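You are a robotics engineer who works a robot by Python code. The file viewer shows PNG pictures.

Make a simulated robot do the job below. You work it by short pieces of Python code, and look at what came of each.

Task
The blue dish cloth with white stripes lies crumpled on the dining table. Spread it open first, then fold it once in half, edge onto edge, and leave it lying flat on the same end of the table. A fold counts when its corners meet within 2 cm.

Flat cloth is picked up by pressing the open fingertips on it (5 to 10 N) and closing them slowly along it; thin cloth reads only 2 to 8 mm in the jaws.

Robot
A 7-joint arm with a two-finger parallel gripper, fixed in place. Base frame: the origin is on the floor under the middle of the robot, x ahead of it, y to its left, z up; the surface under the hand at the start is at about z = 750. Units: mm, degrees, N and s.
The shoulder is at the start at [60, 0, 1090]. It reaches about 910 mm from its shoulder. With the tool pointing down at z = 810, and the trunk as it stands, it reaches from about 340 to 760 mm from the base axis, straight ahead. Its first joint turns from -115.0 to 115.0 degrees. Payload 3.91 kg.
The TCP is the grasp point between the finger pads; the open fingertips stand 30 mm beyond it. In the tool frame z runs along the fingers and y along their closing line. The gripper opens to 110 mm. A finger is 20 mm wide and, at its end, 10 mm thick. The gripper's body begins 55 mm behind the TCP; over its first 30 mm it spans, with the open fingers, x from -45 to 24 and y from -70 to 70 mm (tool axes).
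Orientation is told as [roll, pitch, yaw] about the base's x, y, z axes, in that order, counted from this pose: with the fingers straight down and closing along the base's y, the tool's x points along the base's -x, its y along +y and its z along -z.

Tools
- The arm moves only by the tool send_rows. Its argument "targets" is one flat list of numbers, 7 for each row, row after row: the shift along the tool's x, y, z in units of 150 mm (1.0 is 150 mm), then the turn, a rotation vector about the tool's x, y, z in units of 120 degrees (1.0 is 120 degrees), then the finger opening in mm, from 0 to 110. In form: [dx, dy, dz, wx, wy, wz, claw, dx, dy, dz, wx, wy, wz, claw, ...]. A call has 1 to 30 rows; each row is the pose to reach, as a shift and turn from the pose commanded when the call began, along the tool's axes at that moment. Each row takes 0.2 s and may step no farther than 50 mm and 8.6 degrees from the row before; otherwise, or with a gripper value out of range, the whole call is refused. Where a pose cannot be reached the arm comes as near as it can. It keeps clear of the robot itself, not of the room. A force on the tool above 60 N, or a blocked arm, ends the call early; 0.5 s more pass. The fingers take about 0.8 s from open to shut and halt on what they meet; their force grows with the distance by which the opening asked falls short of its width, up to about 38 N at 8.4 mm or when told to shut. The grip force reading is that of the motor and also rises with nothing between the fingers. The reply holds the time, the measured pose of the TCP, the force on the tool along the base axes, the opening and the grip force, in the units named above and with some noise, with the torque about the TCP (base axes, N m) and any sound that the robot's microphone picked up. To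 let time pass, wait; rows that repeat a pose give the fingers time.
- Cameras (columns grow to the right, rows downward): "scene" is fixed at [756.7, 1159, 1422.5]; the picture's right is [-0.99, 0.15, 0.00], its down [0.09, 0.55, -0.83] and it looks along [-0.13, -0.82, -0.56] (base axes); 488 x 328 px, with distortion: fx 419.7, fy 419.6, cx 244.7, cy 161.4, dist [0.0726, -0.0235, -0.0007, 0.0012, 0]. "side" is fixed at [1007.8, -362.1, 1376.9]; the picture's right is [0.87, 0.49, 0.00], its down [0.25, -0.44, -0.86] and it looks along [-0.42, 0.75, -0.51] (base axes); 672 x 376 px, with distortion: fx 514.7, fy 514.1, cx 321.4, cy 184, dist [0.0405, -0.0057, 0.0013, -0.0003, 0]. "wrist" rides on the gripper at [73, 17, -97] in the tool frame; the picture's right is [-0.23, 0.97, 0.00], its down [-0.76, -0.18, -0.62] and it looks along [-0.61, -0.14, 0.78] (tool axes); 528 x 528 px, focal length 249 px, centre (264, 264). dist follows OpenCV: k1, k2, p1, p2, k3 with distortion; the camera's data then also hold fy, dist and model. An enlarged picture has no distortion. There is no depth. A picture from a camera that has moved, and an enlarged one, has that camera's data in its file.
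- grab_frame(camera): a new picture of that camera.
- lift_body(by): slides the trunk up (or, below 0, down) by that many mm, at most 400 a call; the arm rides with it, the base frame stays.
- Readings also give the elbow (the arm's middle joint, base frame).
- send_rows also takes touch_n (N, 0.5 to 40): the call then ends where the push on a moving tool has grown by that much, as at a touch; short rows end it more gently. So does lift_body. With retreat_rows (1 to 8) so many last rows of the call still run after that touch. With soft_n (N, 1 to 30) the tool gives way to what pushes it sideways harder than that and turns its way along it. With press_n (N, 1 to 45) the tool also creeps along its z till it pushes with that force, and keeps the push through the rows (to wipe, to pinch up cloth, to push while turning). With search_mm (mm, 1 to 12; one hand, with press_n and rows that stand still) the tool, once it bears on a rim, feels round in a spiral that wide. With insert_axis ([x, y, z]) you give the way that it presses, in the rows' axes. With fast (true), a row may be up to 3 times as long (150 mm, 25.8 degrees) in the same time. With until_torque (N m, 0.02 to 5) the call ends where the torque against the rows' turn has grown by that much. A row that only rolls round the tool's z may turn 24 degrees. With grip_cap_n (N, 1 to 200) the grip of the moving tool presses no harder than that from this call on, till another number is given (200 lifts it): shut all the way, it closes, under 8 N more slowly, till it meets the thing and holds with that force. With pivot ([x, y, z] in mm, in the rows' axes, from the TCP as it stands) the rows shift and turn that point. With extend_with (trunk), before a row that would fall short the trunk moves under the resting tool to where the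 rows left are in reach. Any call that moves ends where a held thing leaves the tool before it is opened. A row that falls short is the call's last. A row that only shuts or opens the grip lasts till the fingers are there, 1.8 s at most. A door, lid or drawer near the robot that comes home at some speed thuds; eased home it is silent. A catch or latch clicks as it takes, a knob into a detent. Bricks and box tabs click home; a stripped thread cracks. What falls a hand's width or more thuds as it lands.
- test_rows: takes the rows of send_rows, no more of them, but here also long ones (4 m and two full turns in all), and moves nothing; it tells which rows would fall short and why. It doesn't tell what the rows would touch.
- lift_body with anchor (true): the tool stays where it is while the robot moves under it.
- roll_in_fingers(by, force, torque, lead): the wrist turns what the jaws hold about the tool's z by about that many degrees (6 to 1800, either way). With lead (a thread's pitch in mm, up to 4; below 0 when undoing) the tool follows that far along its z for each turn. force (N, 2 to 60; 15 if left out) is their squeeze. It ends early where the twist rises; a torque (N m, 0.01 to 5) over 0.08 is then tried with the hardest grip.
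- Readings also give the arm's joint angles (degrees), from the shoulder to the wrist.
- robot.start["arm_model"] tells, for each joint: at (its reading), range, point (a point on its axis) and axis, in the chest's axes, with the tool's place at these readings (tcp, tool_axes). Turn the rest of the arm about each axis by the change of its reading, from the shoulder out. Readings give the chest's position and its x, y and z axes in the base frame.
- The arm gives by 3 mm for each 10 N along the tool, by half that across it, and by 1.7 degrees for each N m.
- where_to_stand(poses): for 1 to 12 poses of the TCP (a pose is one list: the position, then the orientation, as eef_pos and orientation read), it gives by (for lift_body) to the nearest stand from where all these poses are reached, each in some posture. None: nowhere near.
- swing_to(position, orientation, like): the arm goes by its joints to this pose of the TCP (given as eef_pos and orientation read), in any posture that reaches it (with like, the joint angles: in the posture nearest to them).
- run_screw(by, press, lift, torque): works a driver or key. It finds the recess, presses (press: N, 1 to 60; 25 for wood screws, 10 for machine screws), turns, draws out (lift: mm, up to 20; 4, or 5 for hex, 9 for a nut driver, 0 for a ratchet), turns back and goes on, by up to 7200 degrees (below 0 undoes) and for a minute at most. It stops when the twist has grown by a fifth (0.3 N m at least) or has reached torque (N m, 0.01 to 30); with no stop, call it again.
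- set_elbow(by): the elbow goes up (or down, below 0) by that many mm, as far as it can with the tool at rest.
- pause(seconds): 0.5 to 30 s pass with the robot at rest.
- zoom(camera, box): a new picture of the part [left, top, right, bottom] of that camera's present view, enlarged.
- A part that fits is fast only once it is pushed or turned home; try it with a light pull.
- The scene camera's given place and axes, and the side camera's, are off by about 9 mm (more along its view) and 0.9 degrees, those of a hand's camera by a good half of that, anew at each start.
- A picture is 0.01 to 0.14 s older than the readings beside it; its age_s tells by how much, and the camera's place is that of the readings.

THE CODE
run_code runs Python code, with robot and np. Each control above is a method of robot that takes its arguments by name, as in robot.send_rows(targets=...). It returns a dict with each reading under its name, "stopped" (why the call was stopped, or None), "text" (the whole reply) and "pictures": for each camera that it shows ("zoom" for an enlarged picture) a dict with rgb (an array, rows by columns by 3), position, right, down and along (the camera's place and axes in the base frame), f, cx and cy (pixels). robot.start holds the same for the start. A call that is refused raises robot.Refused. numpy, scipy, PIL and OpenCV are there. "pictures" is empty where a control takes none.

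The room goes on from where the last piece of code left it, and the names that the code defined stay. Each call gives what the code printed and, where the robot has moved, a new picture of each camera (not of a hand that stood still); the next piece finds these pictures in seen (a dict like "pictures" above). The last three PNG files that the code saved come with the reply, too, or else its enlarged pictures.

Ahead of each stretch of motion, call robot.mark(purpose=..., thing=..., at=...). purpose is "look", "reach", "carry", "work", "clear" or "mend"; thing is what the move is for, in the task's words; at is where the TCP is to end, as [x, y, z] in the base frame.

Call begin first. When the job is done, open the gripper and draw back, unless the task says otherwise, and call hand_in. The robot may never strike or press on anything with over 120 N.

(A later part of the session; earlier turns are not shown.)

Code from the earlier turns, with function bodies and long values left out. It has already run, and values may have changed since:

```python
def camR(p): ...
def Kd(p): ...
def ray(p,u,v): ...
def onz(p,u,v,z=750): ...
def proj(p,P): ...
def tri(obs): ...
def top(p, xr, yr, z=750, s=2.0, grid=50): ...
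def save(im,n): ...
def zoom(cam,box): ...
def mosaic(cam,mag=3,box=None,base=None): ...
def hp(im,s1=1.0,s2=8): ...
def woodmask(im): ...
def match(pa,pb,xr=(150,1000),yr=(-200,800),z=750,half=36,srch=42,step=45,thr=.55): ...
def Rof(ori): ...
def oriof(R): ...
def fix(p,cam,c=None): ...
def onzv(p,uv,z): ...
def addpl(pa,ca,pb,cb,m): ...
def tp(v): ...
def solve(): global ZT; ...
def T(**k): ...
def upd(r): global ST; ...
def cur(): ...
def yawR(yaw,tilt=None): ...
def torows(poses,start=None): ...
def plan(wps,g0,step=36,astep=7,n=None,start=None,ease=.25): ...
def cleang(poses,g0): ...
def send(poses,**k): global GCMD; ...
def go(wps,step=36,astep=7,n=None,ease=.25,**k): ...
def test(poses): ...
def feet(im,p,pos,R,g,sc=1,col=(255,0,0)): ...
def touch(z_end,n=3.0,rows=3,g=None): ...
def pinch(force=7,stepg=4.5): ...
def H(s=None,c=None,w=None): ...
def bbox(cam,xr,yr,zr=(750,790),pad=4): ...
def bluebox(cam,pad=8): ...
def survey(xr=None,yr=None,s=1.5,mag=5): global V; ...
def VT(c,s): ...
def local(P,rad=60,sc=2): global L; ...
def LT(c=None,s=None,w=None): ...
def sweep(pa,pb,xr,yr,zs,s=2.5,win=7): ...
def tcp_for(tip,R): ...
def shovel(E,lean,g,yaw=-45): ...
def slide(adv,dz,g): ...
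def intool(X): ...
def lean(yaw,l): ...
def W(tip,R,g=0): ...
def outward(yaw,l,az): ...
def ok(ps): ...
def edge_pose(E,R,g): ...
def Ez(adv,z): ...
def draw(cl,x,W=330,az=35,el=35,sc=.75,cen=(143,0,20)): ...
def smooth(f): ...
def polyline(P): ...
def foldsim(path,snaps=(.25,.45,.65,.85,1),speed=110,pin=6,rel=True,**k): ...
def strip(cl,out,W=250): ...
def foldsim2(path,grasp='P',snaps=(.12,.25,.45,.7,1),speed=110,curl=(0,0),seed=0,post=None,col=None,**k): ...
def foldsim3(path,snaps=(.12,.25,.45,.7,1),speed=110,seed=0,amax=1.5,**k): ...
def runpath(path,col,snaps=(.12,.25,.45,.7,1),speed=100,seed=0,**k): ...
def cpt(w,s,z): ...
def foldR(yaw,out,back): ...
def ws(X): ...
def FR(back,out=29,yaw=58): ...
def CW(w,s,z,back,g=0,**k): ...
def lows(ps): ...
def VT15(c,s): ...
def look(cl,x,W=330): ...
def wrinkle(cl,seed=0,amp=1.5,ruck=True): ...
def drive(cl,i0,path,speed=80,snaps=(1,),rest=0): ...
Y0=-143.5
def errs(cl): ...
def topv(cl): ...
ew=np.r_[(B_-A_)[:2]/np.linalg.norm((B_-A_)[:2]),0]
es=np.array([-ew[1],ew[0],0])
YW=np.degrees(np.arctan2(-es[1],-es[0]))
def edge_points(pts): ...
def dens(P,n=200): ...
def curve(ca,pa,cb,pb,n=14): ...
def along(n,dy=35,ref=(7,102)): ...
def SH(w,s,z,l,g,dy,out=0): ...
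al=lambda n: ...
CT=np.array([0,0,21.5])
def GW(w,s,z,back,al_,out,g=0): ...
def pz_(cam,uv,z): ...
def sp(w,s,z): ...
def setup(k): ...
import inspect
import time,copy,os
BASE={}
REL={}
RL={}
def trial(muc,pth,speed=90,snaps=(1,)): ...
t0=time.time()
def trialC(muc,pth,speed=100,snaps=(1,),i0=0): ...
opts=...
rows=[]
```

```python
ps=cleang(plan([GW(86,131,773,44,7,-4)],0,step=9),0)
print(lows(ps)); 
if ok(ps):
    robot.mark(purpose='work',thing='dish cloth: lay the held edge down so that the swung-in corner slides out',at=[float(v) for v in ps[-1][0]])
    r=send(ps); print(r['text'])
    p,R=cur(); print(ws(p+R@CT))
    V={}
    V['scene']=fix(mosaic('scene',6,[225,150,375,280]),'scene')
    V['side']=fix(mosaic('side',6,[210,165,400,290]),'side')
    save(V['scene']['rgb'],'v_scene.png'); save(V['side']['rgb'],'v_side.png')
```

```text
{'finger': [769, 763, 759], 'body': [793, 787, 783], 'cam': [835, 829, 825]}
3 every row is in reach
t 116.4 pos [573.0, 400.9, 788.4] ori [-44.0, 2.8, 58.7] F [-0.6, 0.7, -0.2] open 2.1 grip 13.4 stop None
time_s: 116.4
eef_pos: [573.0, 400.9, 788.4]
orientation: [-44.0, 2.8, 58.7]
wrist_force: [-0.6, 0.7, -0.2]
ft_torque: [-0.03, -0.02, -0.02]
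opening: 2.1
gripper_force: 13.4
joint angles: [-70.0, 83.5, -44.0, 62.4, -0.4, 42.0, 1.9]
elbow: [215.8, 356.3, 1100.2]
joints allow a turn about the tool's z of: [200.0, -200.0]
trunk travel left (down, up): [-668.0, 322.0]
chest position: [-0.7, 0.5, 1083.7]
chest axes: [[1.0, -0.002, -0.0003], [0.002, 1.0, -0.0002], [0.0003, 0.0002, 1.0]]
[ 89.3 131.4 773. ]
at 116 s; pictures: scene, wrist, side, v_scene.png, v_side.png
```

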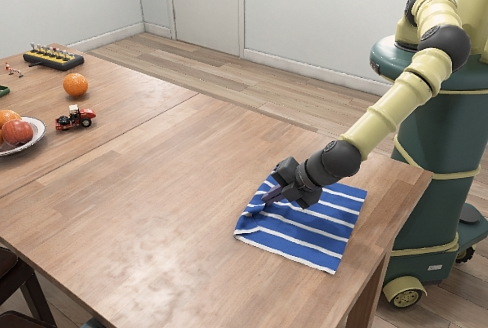

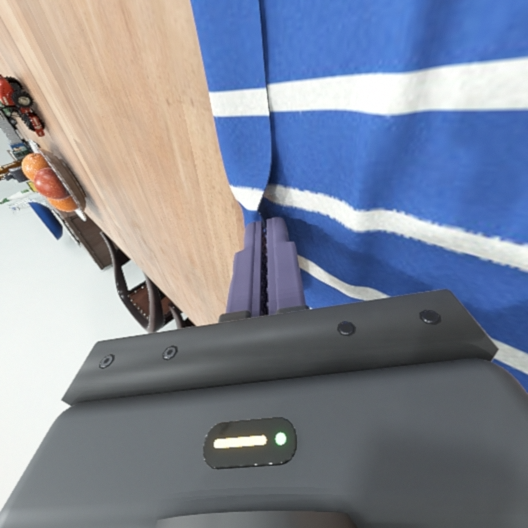

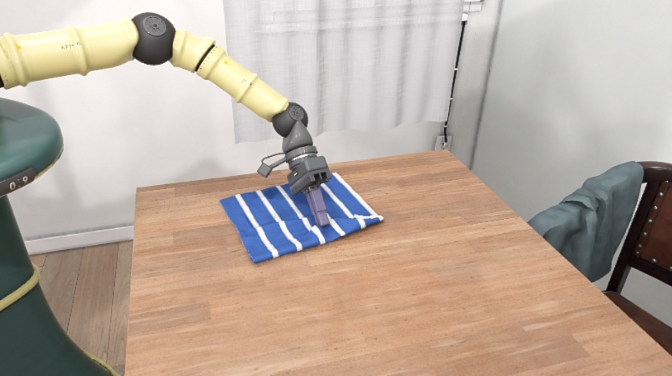

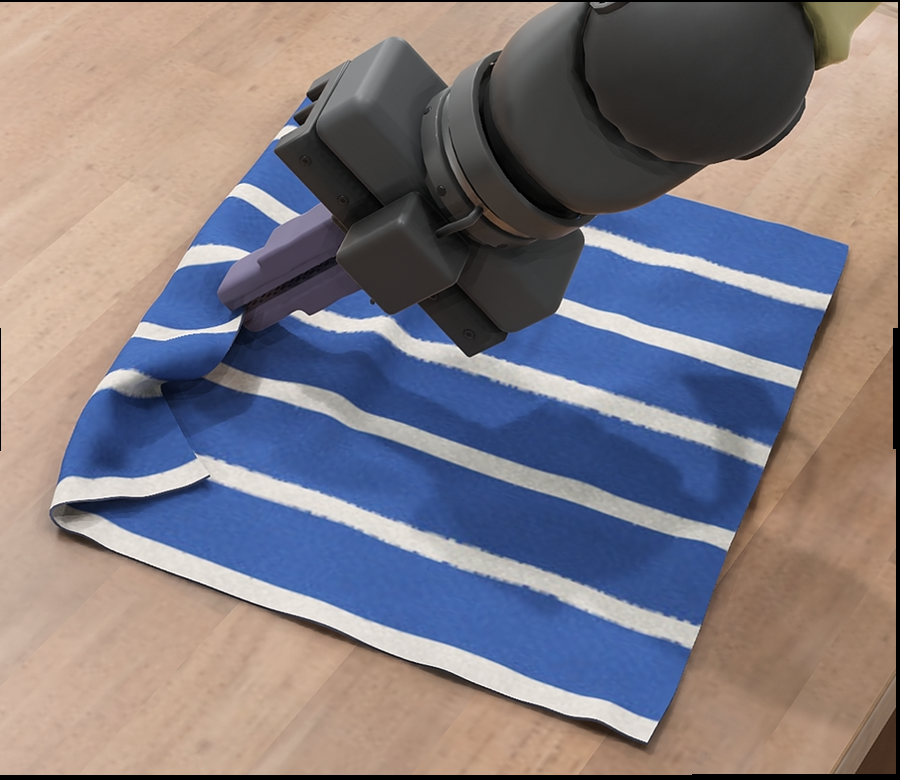

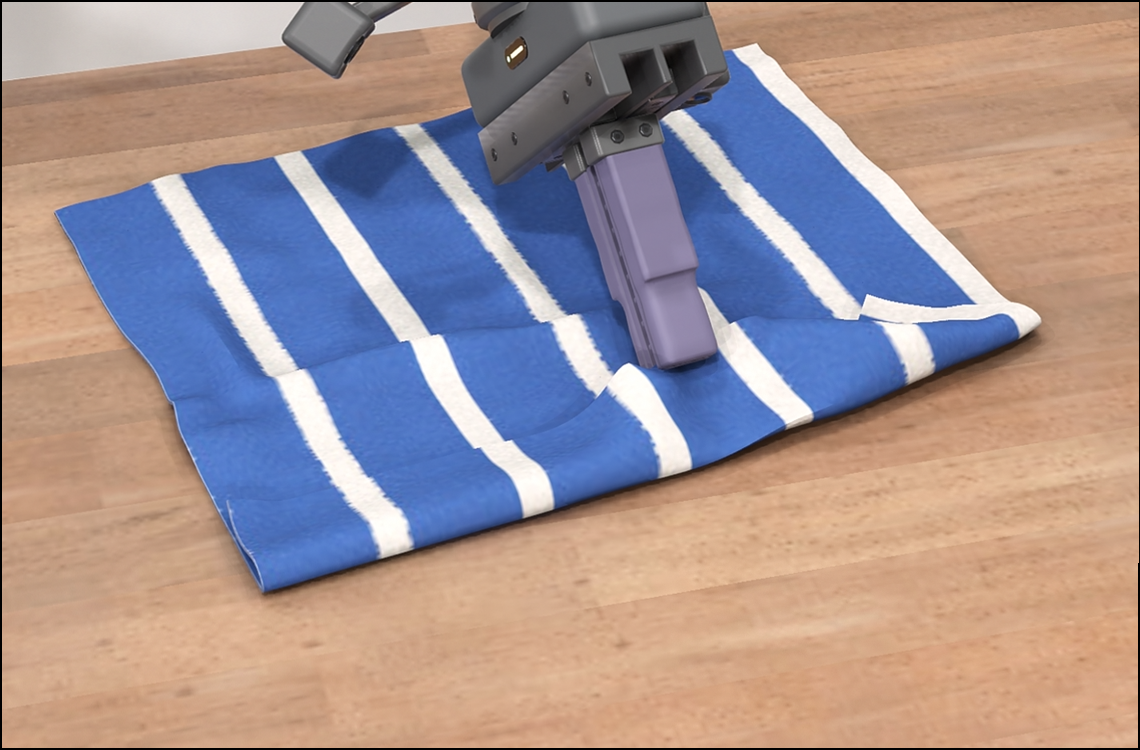

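```python
local(cpt(105,45,755),rad=35,sc=2)
print(VT((209,476),(867,295)))
P=VT((209,476),(867,295)); P=P[0] if isinstance(P,tuple) else P
print(ws(P))
for al in (0,-10,-17):
  for out in (10,14,18,22):
    R=FR(0,out,YW+al); tip=cpt(108,47,753)
    ps=[(tip-R@np.array([0,0,30.]),R,25)]
    print(al,out,robot.test_rows(targets=torows(ps))['text'][:150])
```

```text
(array([616.3, 472.6, 755.5]), [0.0, 0.0])
[110.9  48.3 755.5]
0 10 every row is in reach
0 14 every row is in reach
0 18 every row is in reach
0 22 every row is in reach
-10 10 every row is in reach
-10 14 every row is in reach
-10 18 every row is in reach
-10 22 every row is in reach
-17 10 every row is in reach
-17 14 every row is in reach
-17 18 every row is in reach
-17 22 every row is in reach
at 116 s; pictures: scene, wrist, side, l_scene.png, l_side.png, l_wrist.png
```

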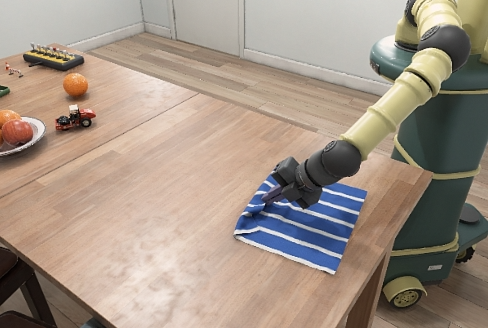

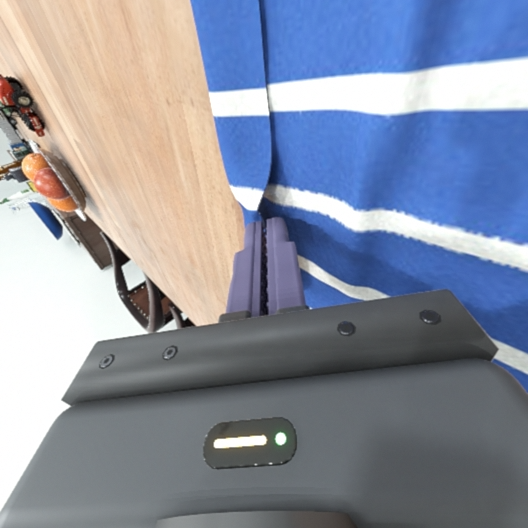

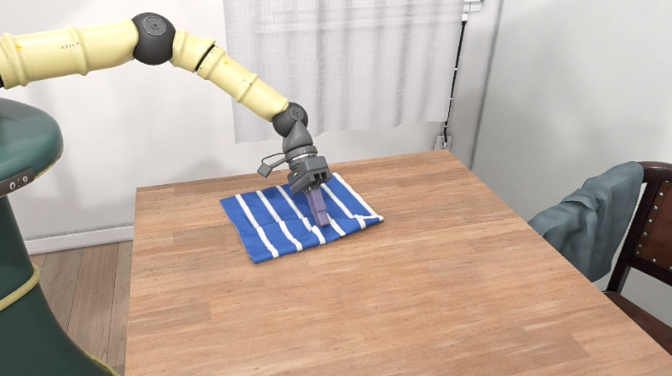

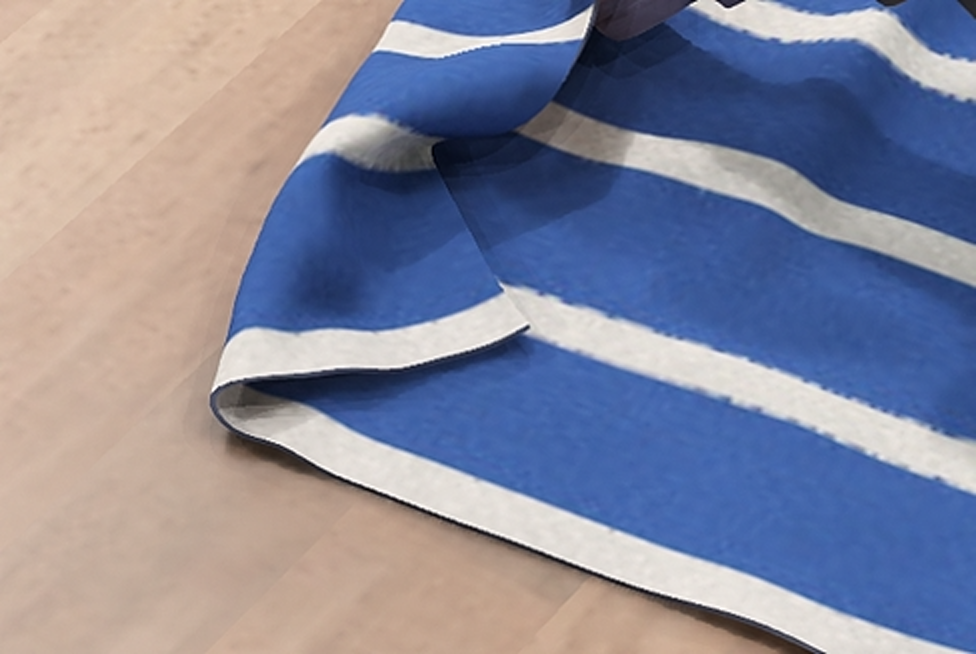

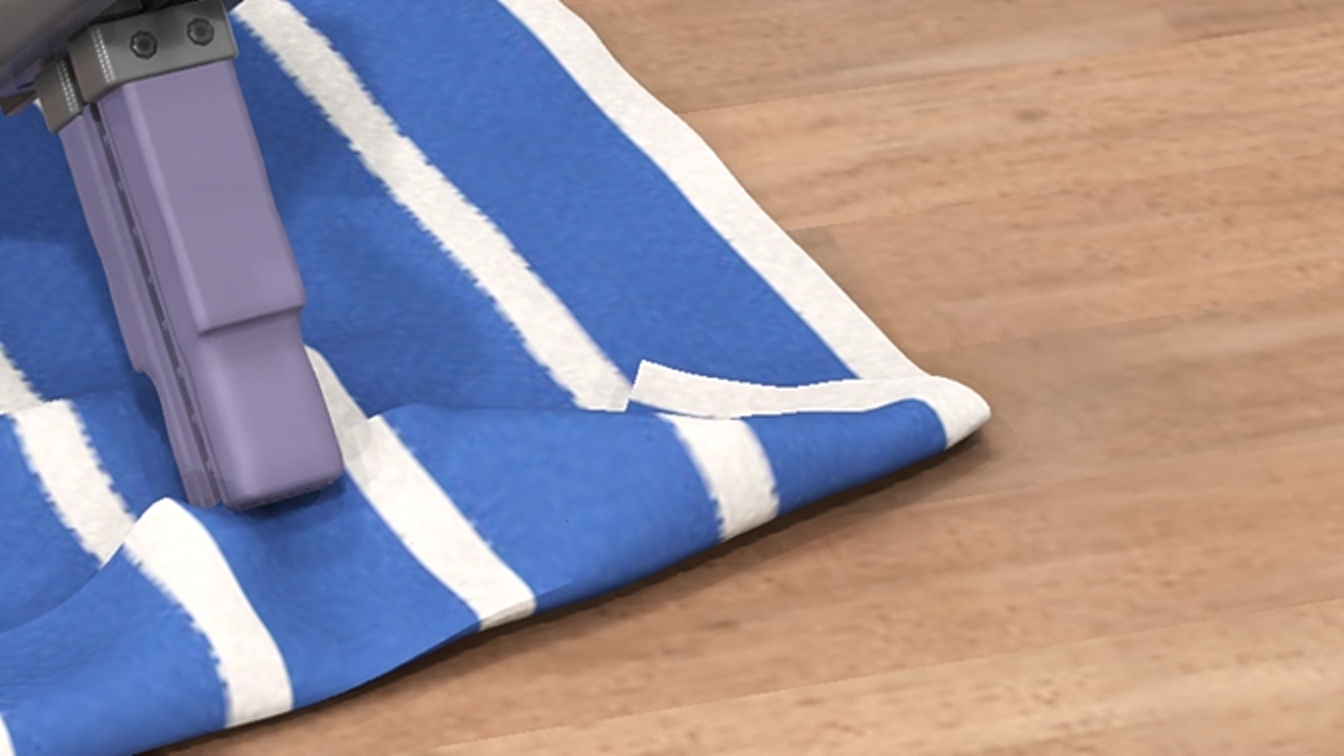

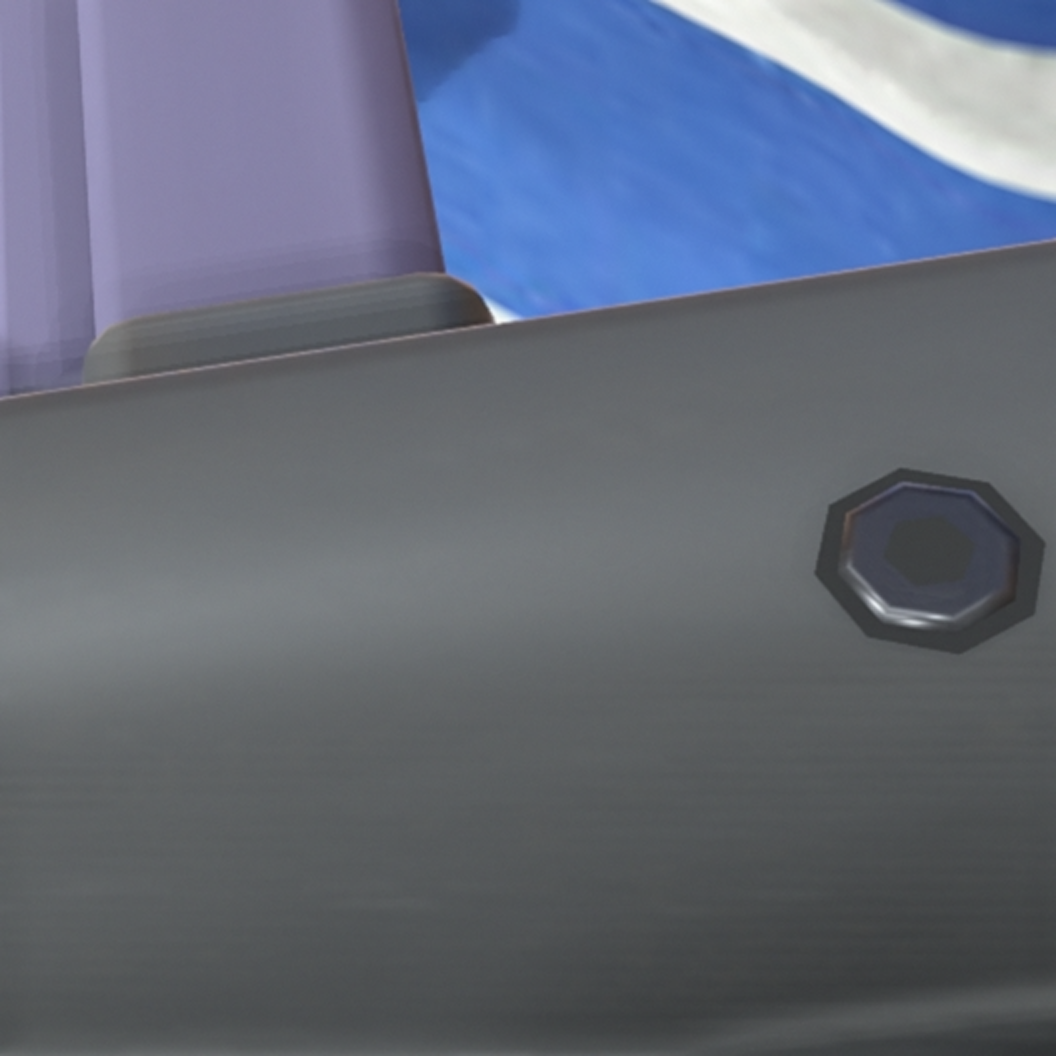

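```python
p,R=cur()
def CG(w,s,z,g,al=0,out=10,back=-2.5,xlow=7):
    """inner (-w) finger's pad edge, at its low point, at cloth coords"""
    Rr=FR(back,out,YW+al); return (cpt(w,s,z)-Rr@np.array([xlow,-g/2,30.]),Rr,g)
p1=p-R[:,1]*5
rel=[(p-R[:,1]*2.5,R,7),(p1,R,13)]
hov=CG(93,49,778,27)
wps=[(p1+ew*13+[0,0,6],R,13),(p1+ew*24-es*8+[0,0,26],FR(34,8,YW-3),16),(hov[0]+ew*14+es*22+[0,0,14],FR(10,10,YW-1),24),hov]
ps=rel+cleang(plan(wps,13,step=26,astep=7,start=(p1,R)),13)
print(lows(ps)); print([round(q[2]) for q in ps])
if ok(ps):
    robot.mark(purpose='reach',thing='dish cloth: let go of the edge and go to its swung-in corner',at=[float(v) for v in ps[-1][0]])
    r=send(ps)
    local(cpt(105,47,757),rad=45,sc=2)
```

```text
{'finger': [760, 762, 764, 770, 779, 786, 788, 789, 790, 790, 785, 780, 778], 'body': [784, 786, 788, 795, 812, 825, 836, 847, 856, 864, 864, 860, 857], 'cam': [827, 828, 830, 836, 848, 855, 864, 872, 879, 884, 882, 878, 876]}
[7, 13, 13, 13, 13, 13, 18, 18, 22, 27, 27, 27, 27]
13 every row is in reach
t 119.5 pos [620.1, 470.2, 809.3] ori [2.5, -9.8, 53.6] F [-0.1, -0.3, 0.0] open 27.0 grip 0.1 stop None
at 119 s; pictures: scene, wrist, side, l_scene.png, l_side.png, l_wrist.png
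```

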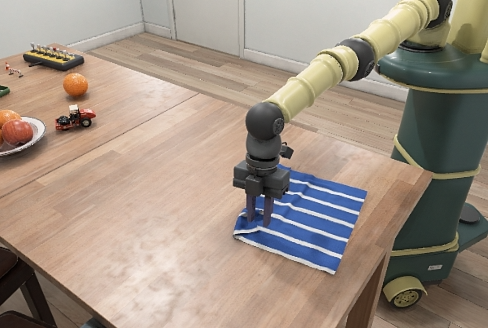

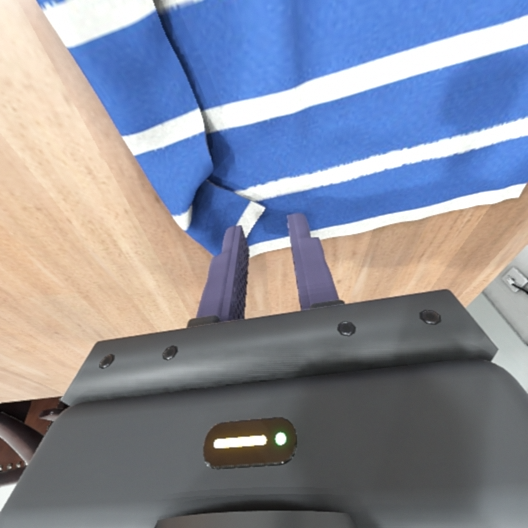

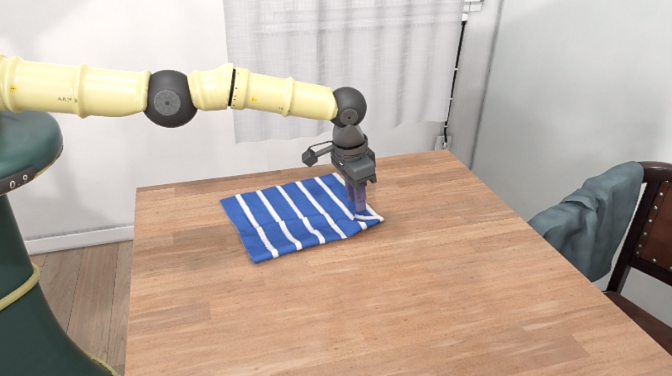

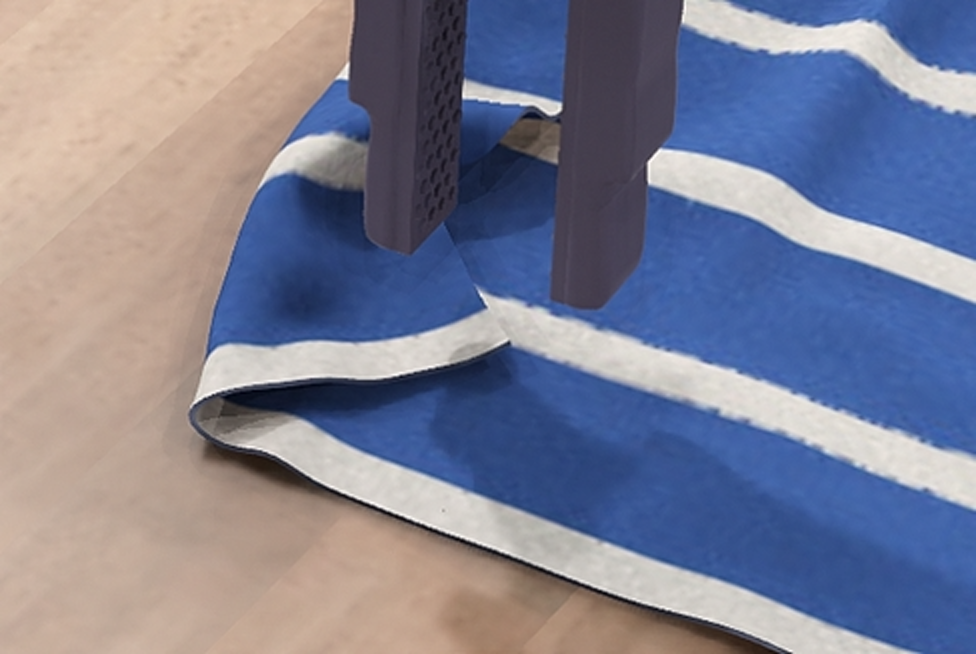

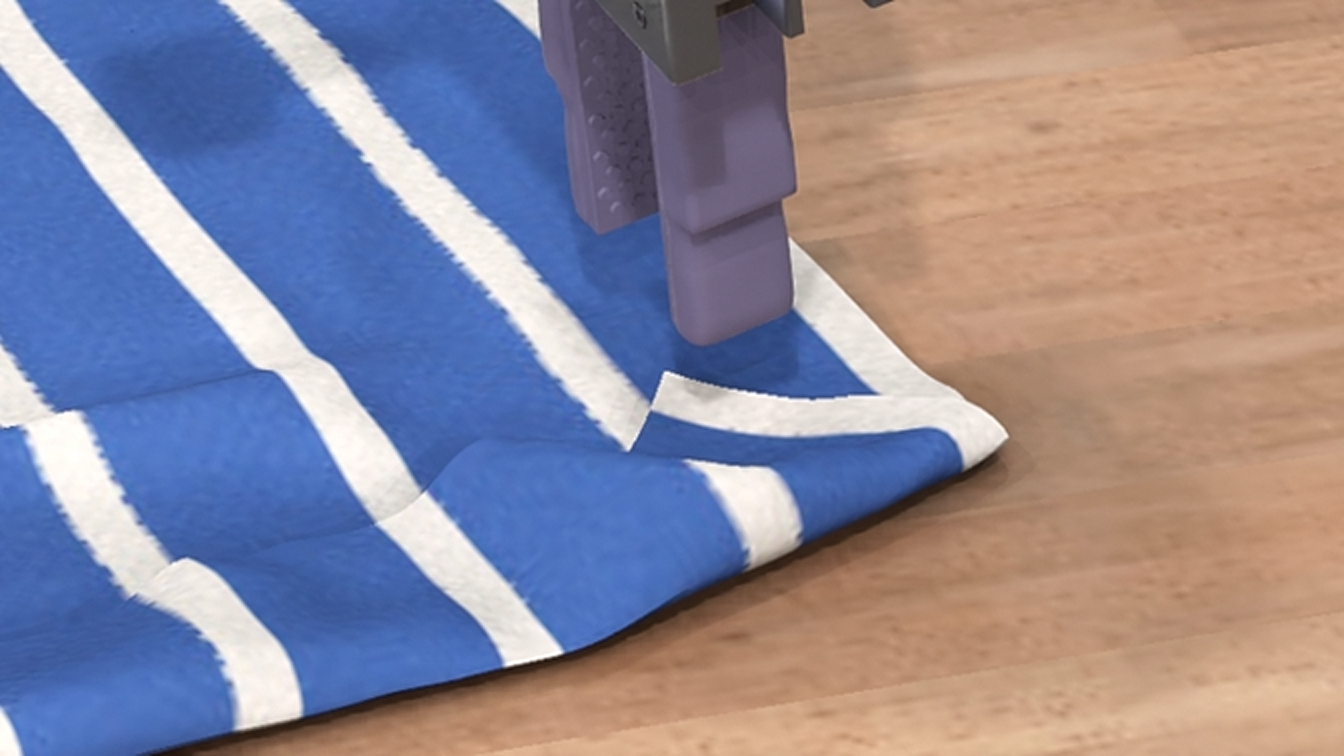

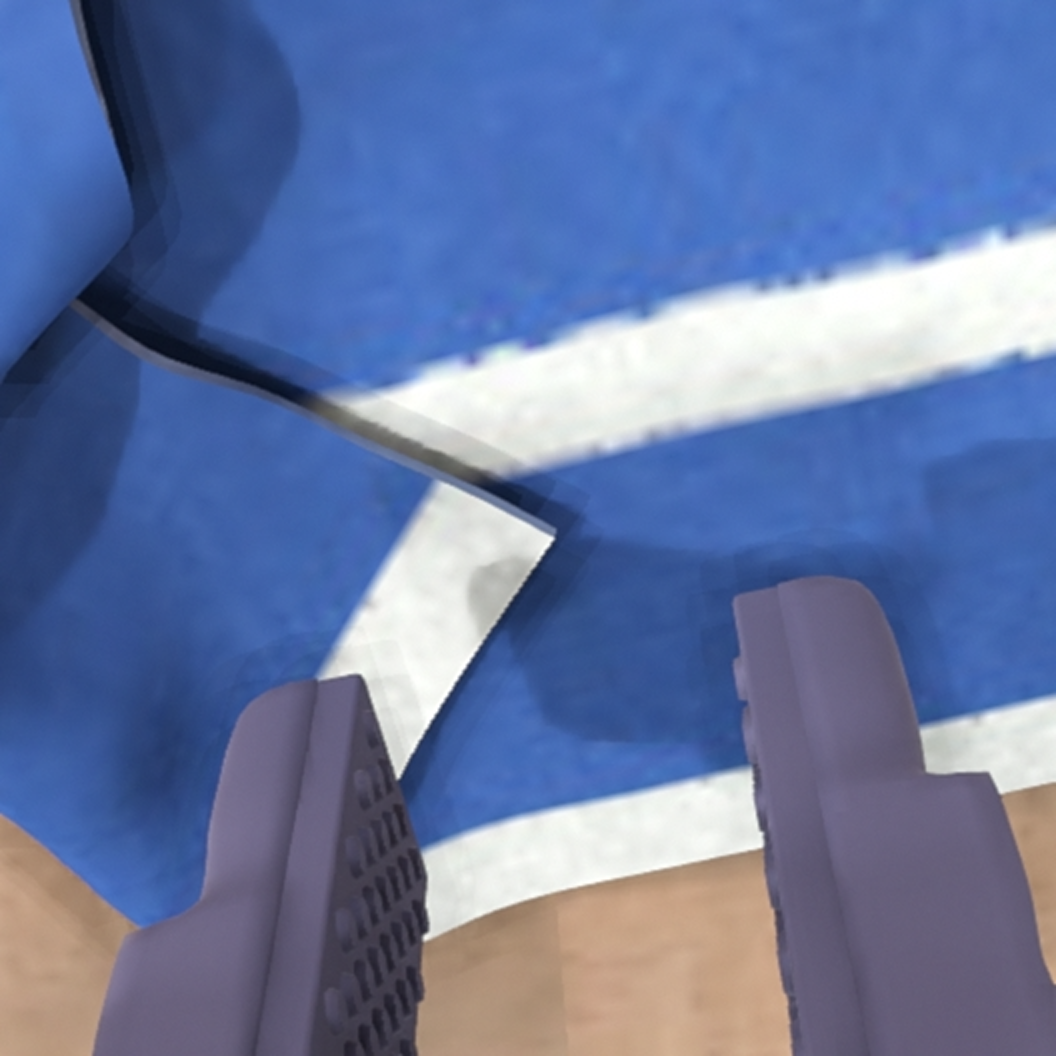

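```python
def sh(n,t): print(n,ws(t[0]).round(1),t[1])
sh('C',LT((510,342),(666,372))); sh('C3',LT((510,342),(666,372),(555,536)))
sh('st',LT((486,308),(650,410))); sh('st3',LT((486,308),(650,410),(437,481)))
sh('inner fin in-corner',LT(c=(457,207),w=(360,676)))
sh('outer fin in-corner',LT(s=(600,233),w=(735,598)))
p,R=cur()
pm=np.array(r['eef_pos']); 
for q in [(10,-13.5,30),(-10,-13.5,30),(10,13.5,30),(-10,13.5,30)]:
    X=p+R@np.array(q); print(q,ws(X).round(1),[proj(L[c],X)[0].round() for c in L])
print(p,pm)
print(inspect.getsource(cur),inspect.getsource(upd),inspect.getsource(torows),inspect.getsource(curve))
```

```text
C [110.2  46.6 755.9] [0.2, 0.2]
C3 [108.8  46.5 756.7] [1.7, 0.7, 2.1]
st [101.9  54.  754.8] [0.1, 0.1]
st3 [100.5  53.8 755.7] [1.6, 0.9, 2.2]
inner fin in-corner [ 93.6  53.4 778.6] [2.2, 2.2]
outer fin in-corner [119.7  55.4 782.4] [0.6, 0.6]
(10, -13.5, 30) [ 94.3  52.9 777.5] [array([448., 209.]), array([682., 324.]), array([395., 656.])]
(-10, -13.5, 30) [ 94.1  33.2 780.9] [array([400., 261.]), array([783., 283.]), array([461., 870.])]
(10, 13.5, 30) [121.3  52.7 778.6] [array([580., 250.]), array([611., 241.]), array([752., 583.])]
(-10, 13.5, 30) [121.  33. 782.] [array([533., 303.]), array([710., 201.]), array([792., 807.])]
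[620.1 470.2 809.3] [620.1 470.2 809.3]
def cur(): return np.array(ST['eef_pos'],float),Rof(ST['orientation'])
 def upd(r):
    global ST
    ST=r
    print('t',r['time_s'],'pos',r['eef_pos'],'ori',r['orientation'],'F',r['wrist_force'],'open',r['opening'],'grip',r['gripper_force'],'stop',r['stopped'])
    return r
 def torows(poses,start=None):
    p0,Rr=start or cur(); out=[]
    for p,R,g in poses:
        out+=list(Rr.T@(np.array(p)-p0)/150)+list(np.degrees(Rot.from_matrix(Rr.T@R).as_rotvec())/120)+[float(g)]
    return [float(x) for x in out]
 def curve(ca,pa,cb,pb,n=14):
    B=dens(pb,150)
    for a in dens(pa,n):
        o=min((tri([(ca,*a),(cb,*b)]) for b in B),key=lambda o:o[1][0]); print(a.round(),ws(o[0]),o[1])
at 119 s; pictures: none, as the robot has not moved
```

```python
ps=[CG(92.5,49.5,z,27) for z in (775,770,765,761,758.5,757,756,755,754,753,752,751)]
robot.mark(purpose='reach',thing='dish cloth: corner of the top layer',at=[float(v) for v in ps[-3][0]])
r=send(ps,touch_n=1.5)
p,R=cur()
for q in [(10,-13.5,30),(10,13.5,30)]: print(ws(p+R@np.array(q)).round(1))
local(cpt(105,47,757),rad=35,sc=2)
```

```text
t 121.2 pos [621.7, 469.2, 788.9] ori [2.7, -9.8, 54.2] F [0.1, 0.3, 0.0] open 27.0 grip 0.1 stop None
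[ 92.5  52.6 757. ]
[119.4  52.8 758.3]
at 121 s; pictures: scene, wrist, side, l_scene.png, l_side.png, l_wrist.png
```

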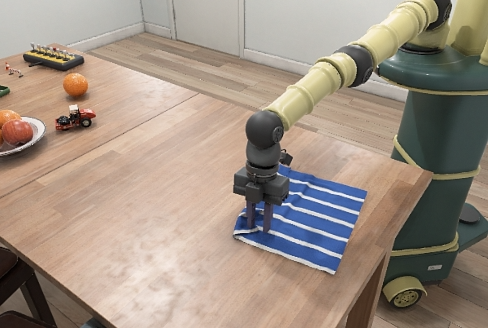

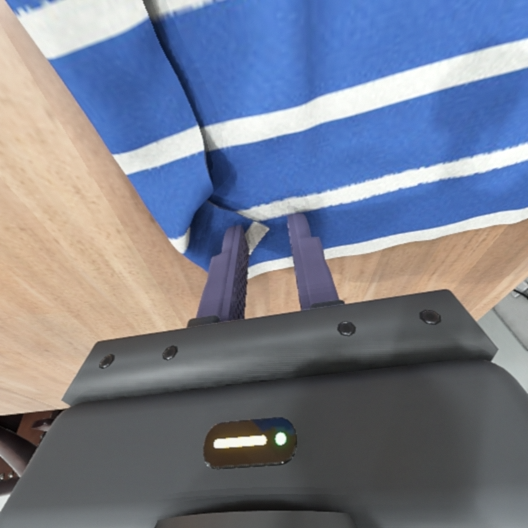

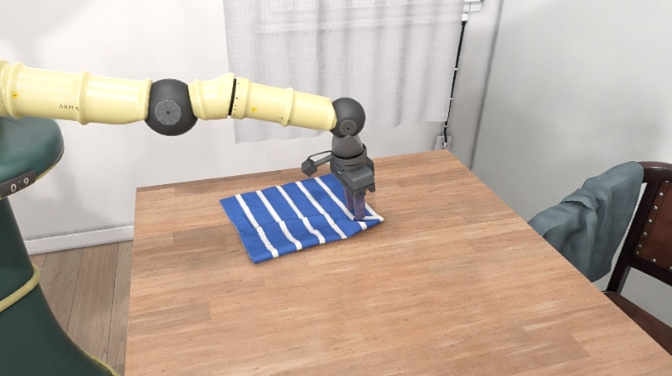

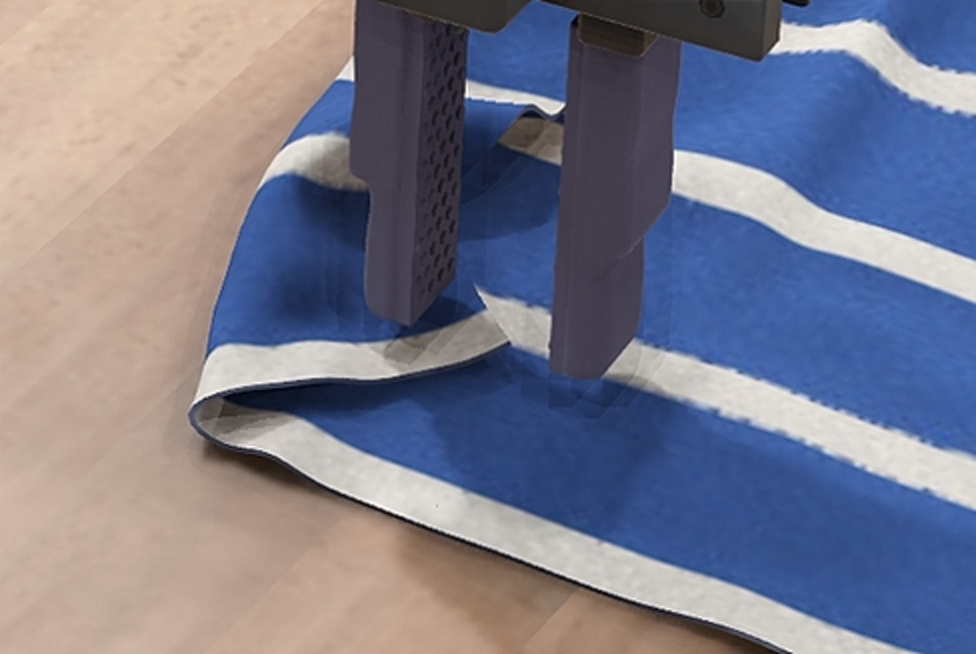

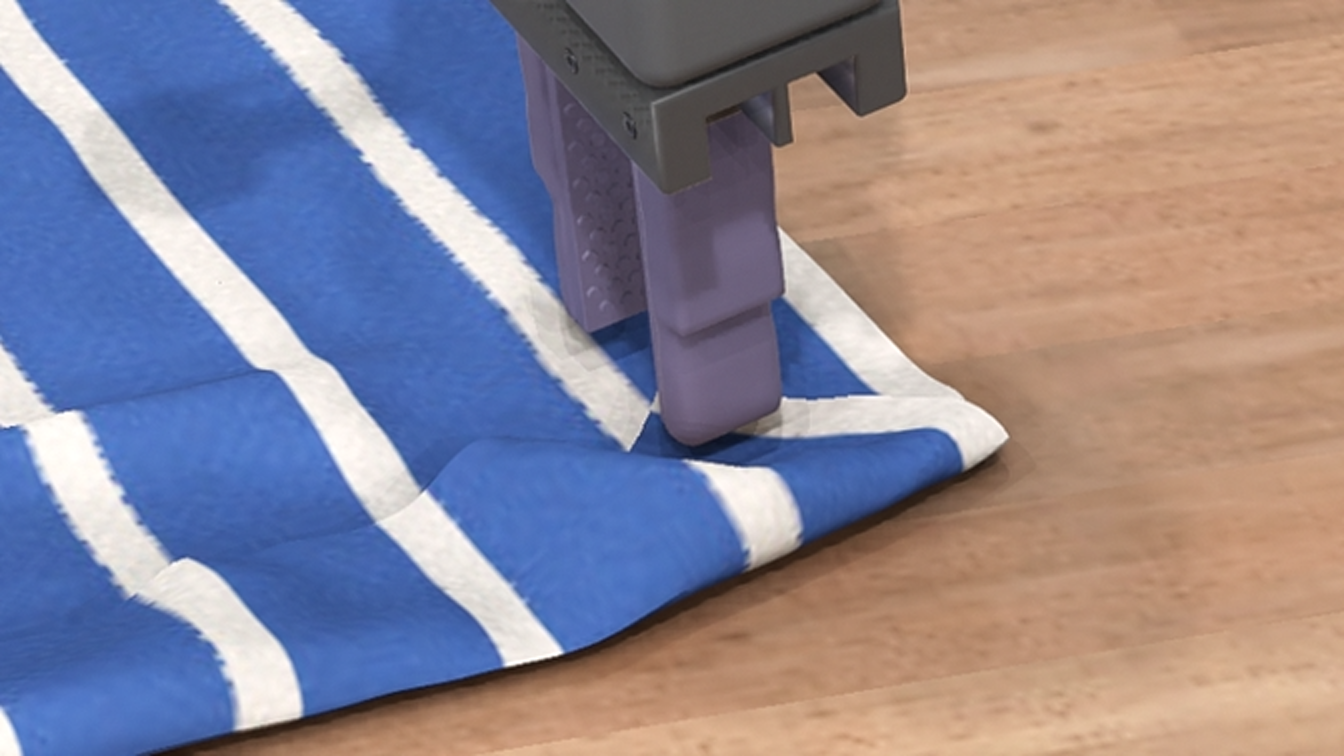

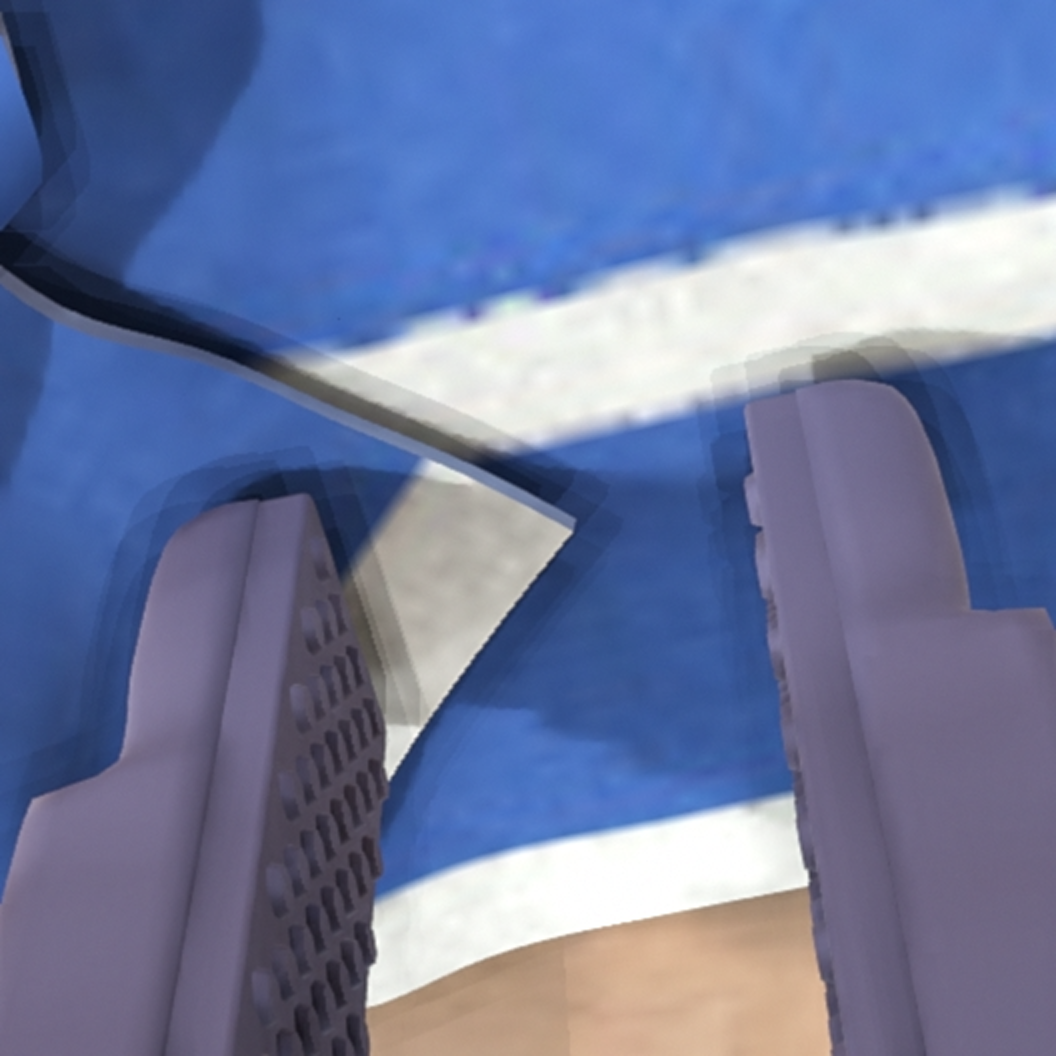

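```python
print(r['text'])
ps=[CG(92.5,49.5,z,27) for z in (755,753,751,749)]
ok(ps)
```

```text
time_s: 121.2
eef_pos: [621.7, 469.2, 788.9]
orientation: [2.7, -9.8, 54.2]
wrist_force: [0.1, 0.3, 0.0]
ft_torque: [0.03, 0.03, 0.01]
opening: 27.0
gripper_force: 0.1
joint angles: [-39.6, 92.1, -12.4, 11.8, 18.5, 67.9, -19.1]
elbow: [365.6, 242.0, 1029.6]
out of reach, approached as far as the arm can: row 7 (row 7: the arm is stretched; short by 3.0 mm and 0.0 degrees)
joints allow a turn about the tool's z of: [190.0, -150.0]
trunk travel left (down, up): [-668.0, 322.0]
chest position: [0.1, 1.5, 1078.8]
chest axes: [[1.0, 0.0004, -0.0002], [-0.0004, 1.0, -0.0001], [0.0002, 0.0001, 1.0]]
4 every row is in reach
at 121 s; pictures: scene, wrist, side
```

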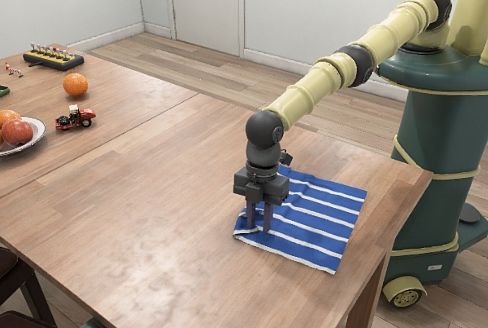

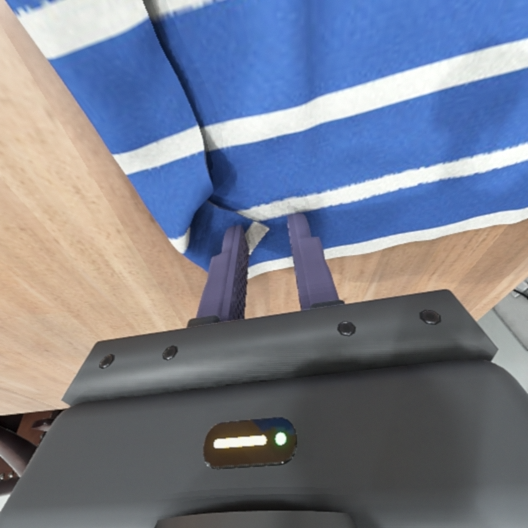

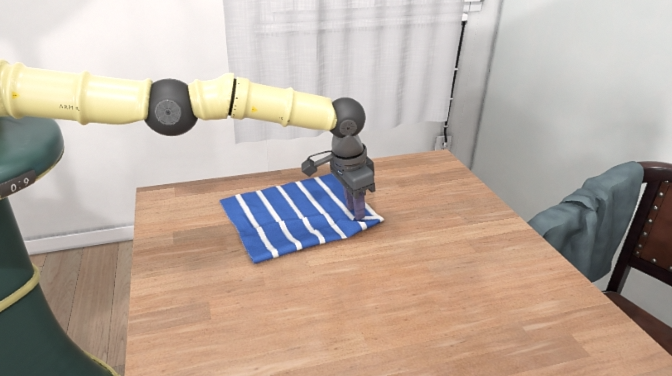

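```python
ps=[CG(92.3,48,757.5,27,out=12,back=-1),CG(92,46.4,756.6,27,out=14.5,back=.8)]+[CG(92,46.2,z,27,out=14.5,back=.8) for z in (755.8,755,754.2,753.4,752.6,751.8,751,750.2)]
if ok(ps):
    robot.mark(purpose='reach',thing='dish cloth: corner of the top layer',at=[float(v) for v in ps[-3][0]])
    r=send(ps,touch_n=1.5); print(r['text'])
    p,R=cur()
    for q in [(10,-13.5,30),(10,13.5,30)]: print(ws(p+R@np.array(q)).round(1))
    local(cpt(105,47,757),rad=35,sc=2)
```

```text
10 every row is in reach
t 123.7 pos [619.2, 470.4, 783.1] ori [-1.0, -14.5, 54.0] F [-0.3, -0.7, 1.4] open 27.0 grip 0.0 stop stopped in row 10: the force on the tool changed by as much as was asked; the commanded pose now lies on the row's line, as far along as the tool got
time_s: 123.7
eef_pos: [619.2, 470.4, 783.1]
orientation: [-1.0, -14.5, 54.0]
wrist_force: [-0.3, -0.7, 1.4]
ft_torque: [-0.04, -0.02, 0.0]
opening: 27.0
gripper_force: 0.0
joint angles: [-42.4, 81.0, -10.6, 38.3, 17.1, 47.3, -22.0]
elbow: [355.0, 256.4, 1098.5]
joints allow a turn about the tool's z of: [210.0, -170.0]
trunk travel left (down, up): [-661.0, 329.0]
chest position: [0.8, 0.4, 1076.0]
chest axes: [[1.0, -0.0004, -0.0001], [0.0004, 1.0, -0.0001], [0.0001, 0.0001, 1.0]]
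stopped in row 10: the force on the tool changed by as much as was asked; the commanded pose now lies on the row's line, as far along as the tool got
[ 93.3  50.7 751.8]
[120.2  50.5 751.3]
at 124 s; pictures: scene, wrist, side, l_scene.png, l_side.png, l_wrist.png
```

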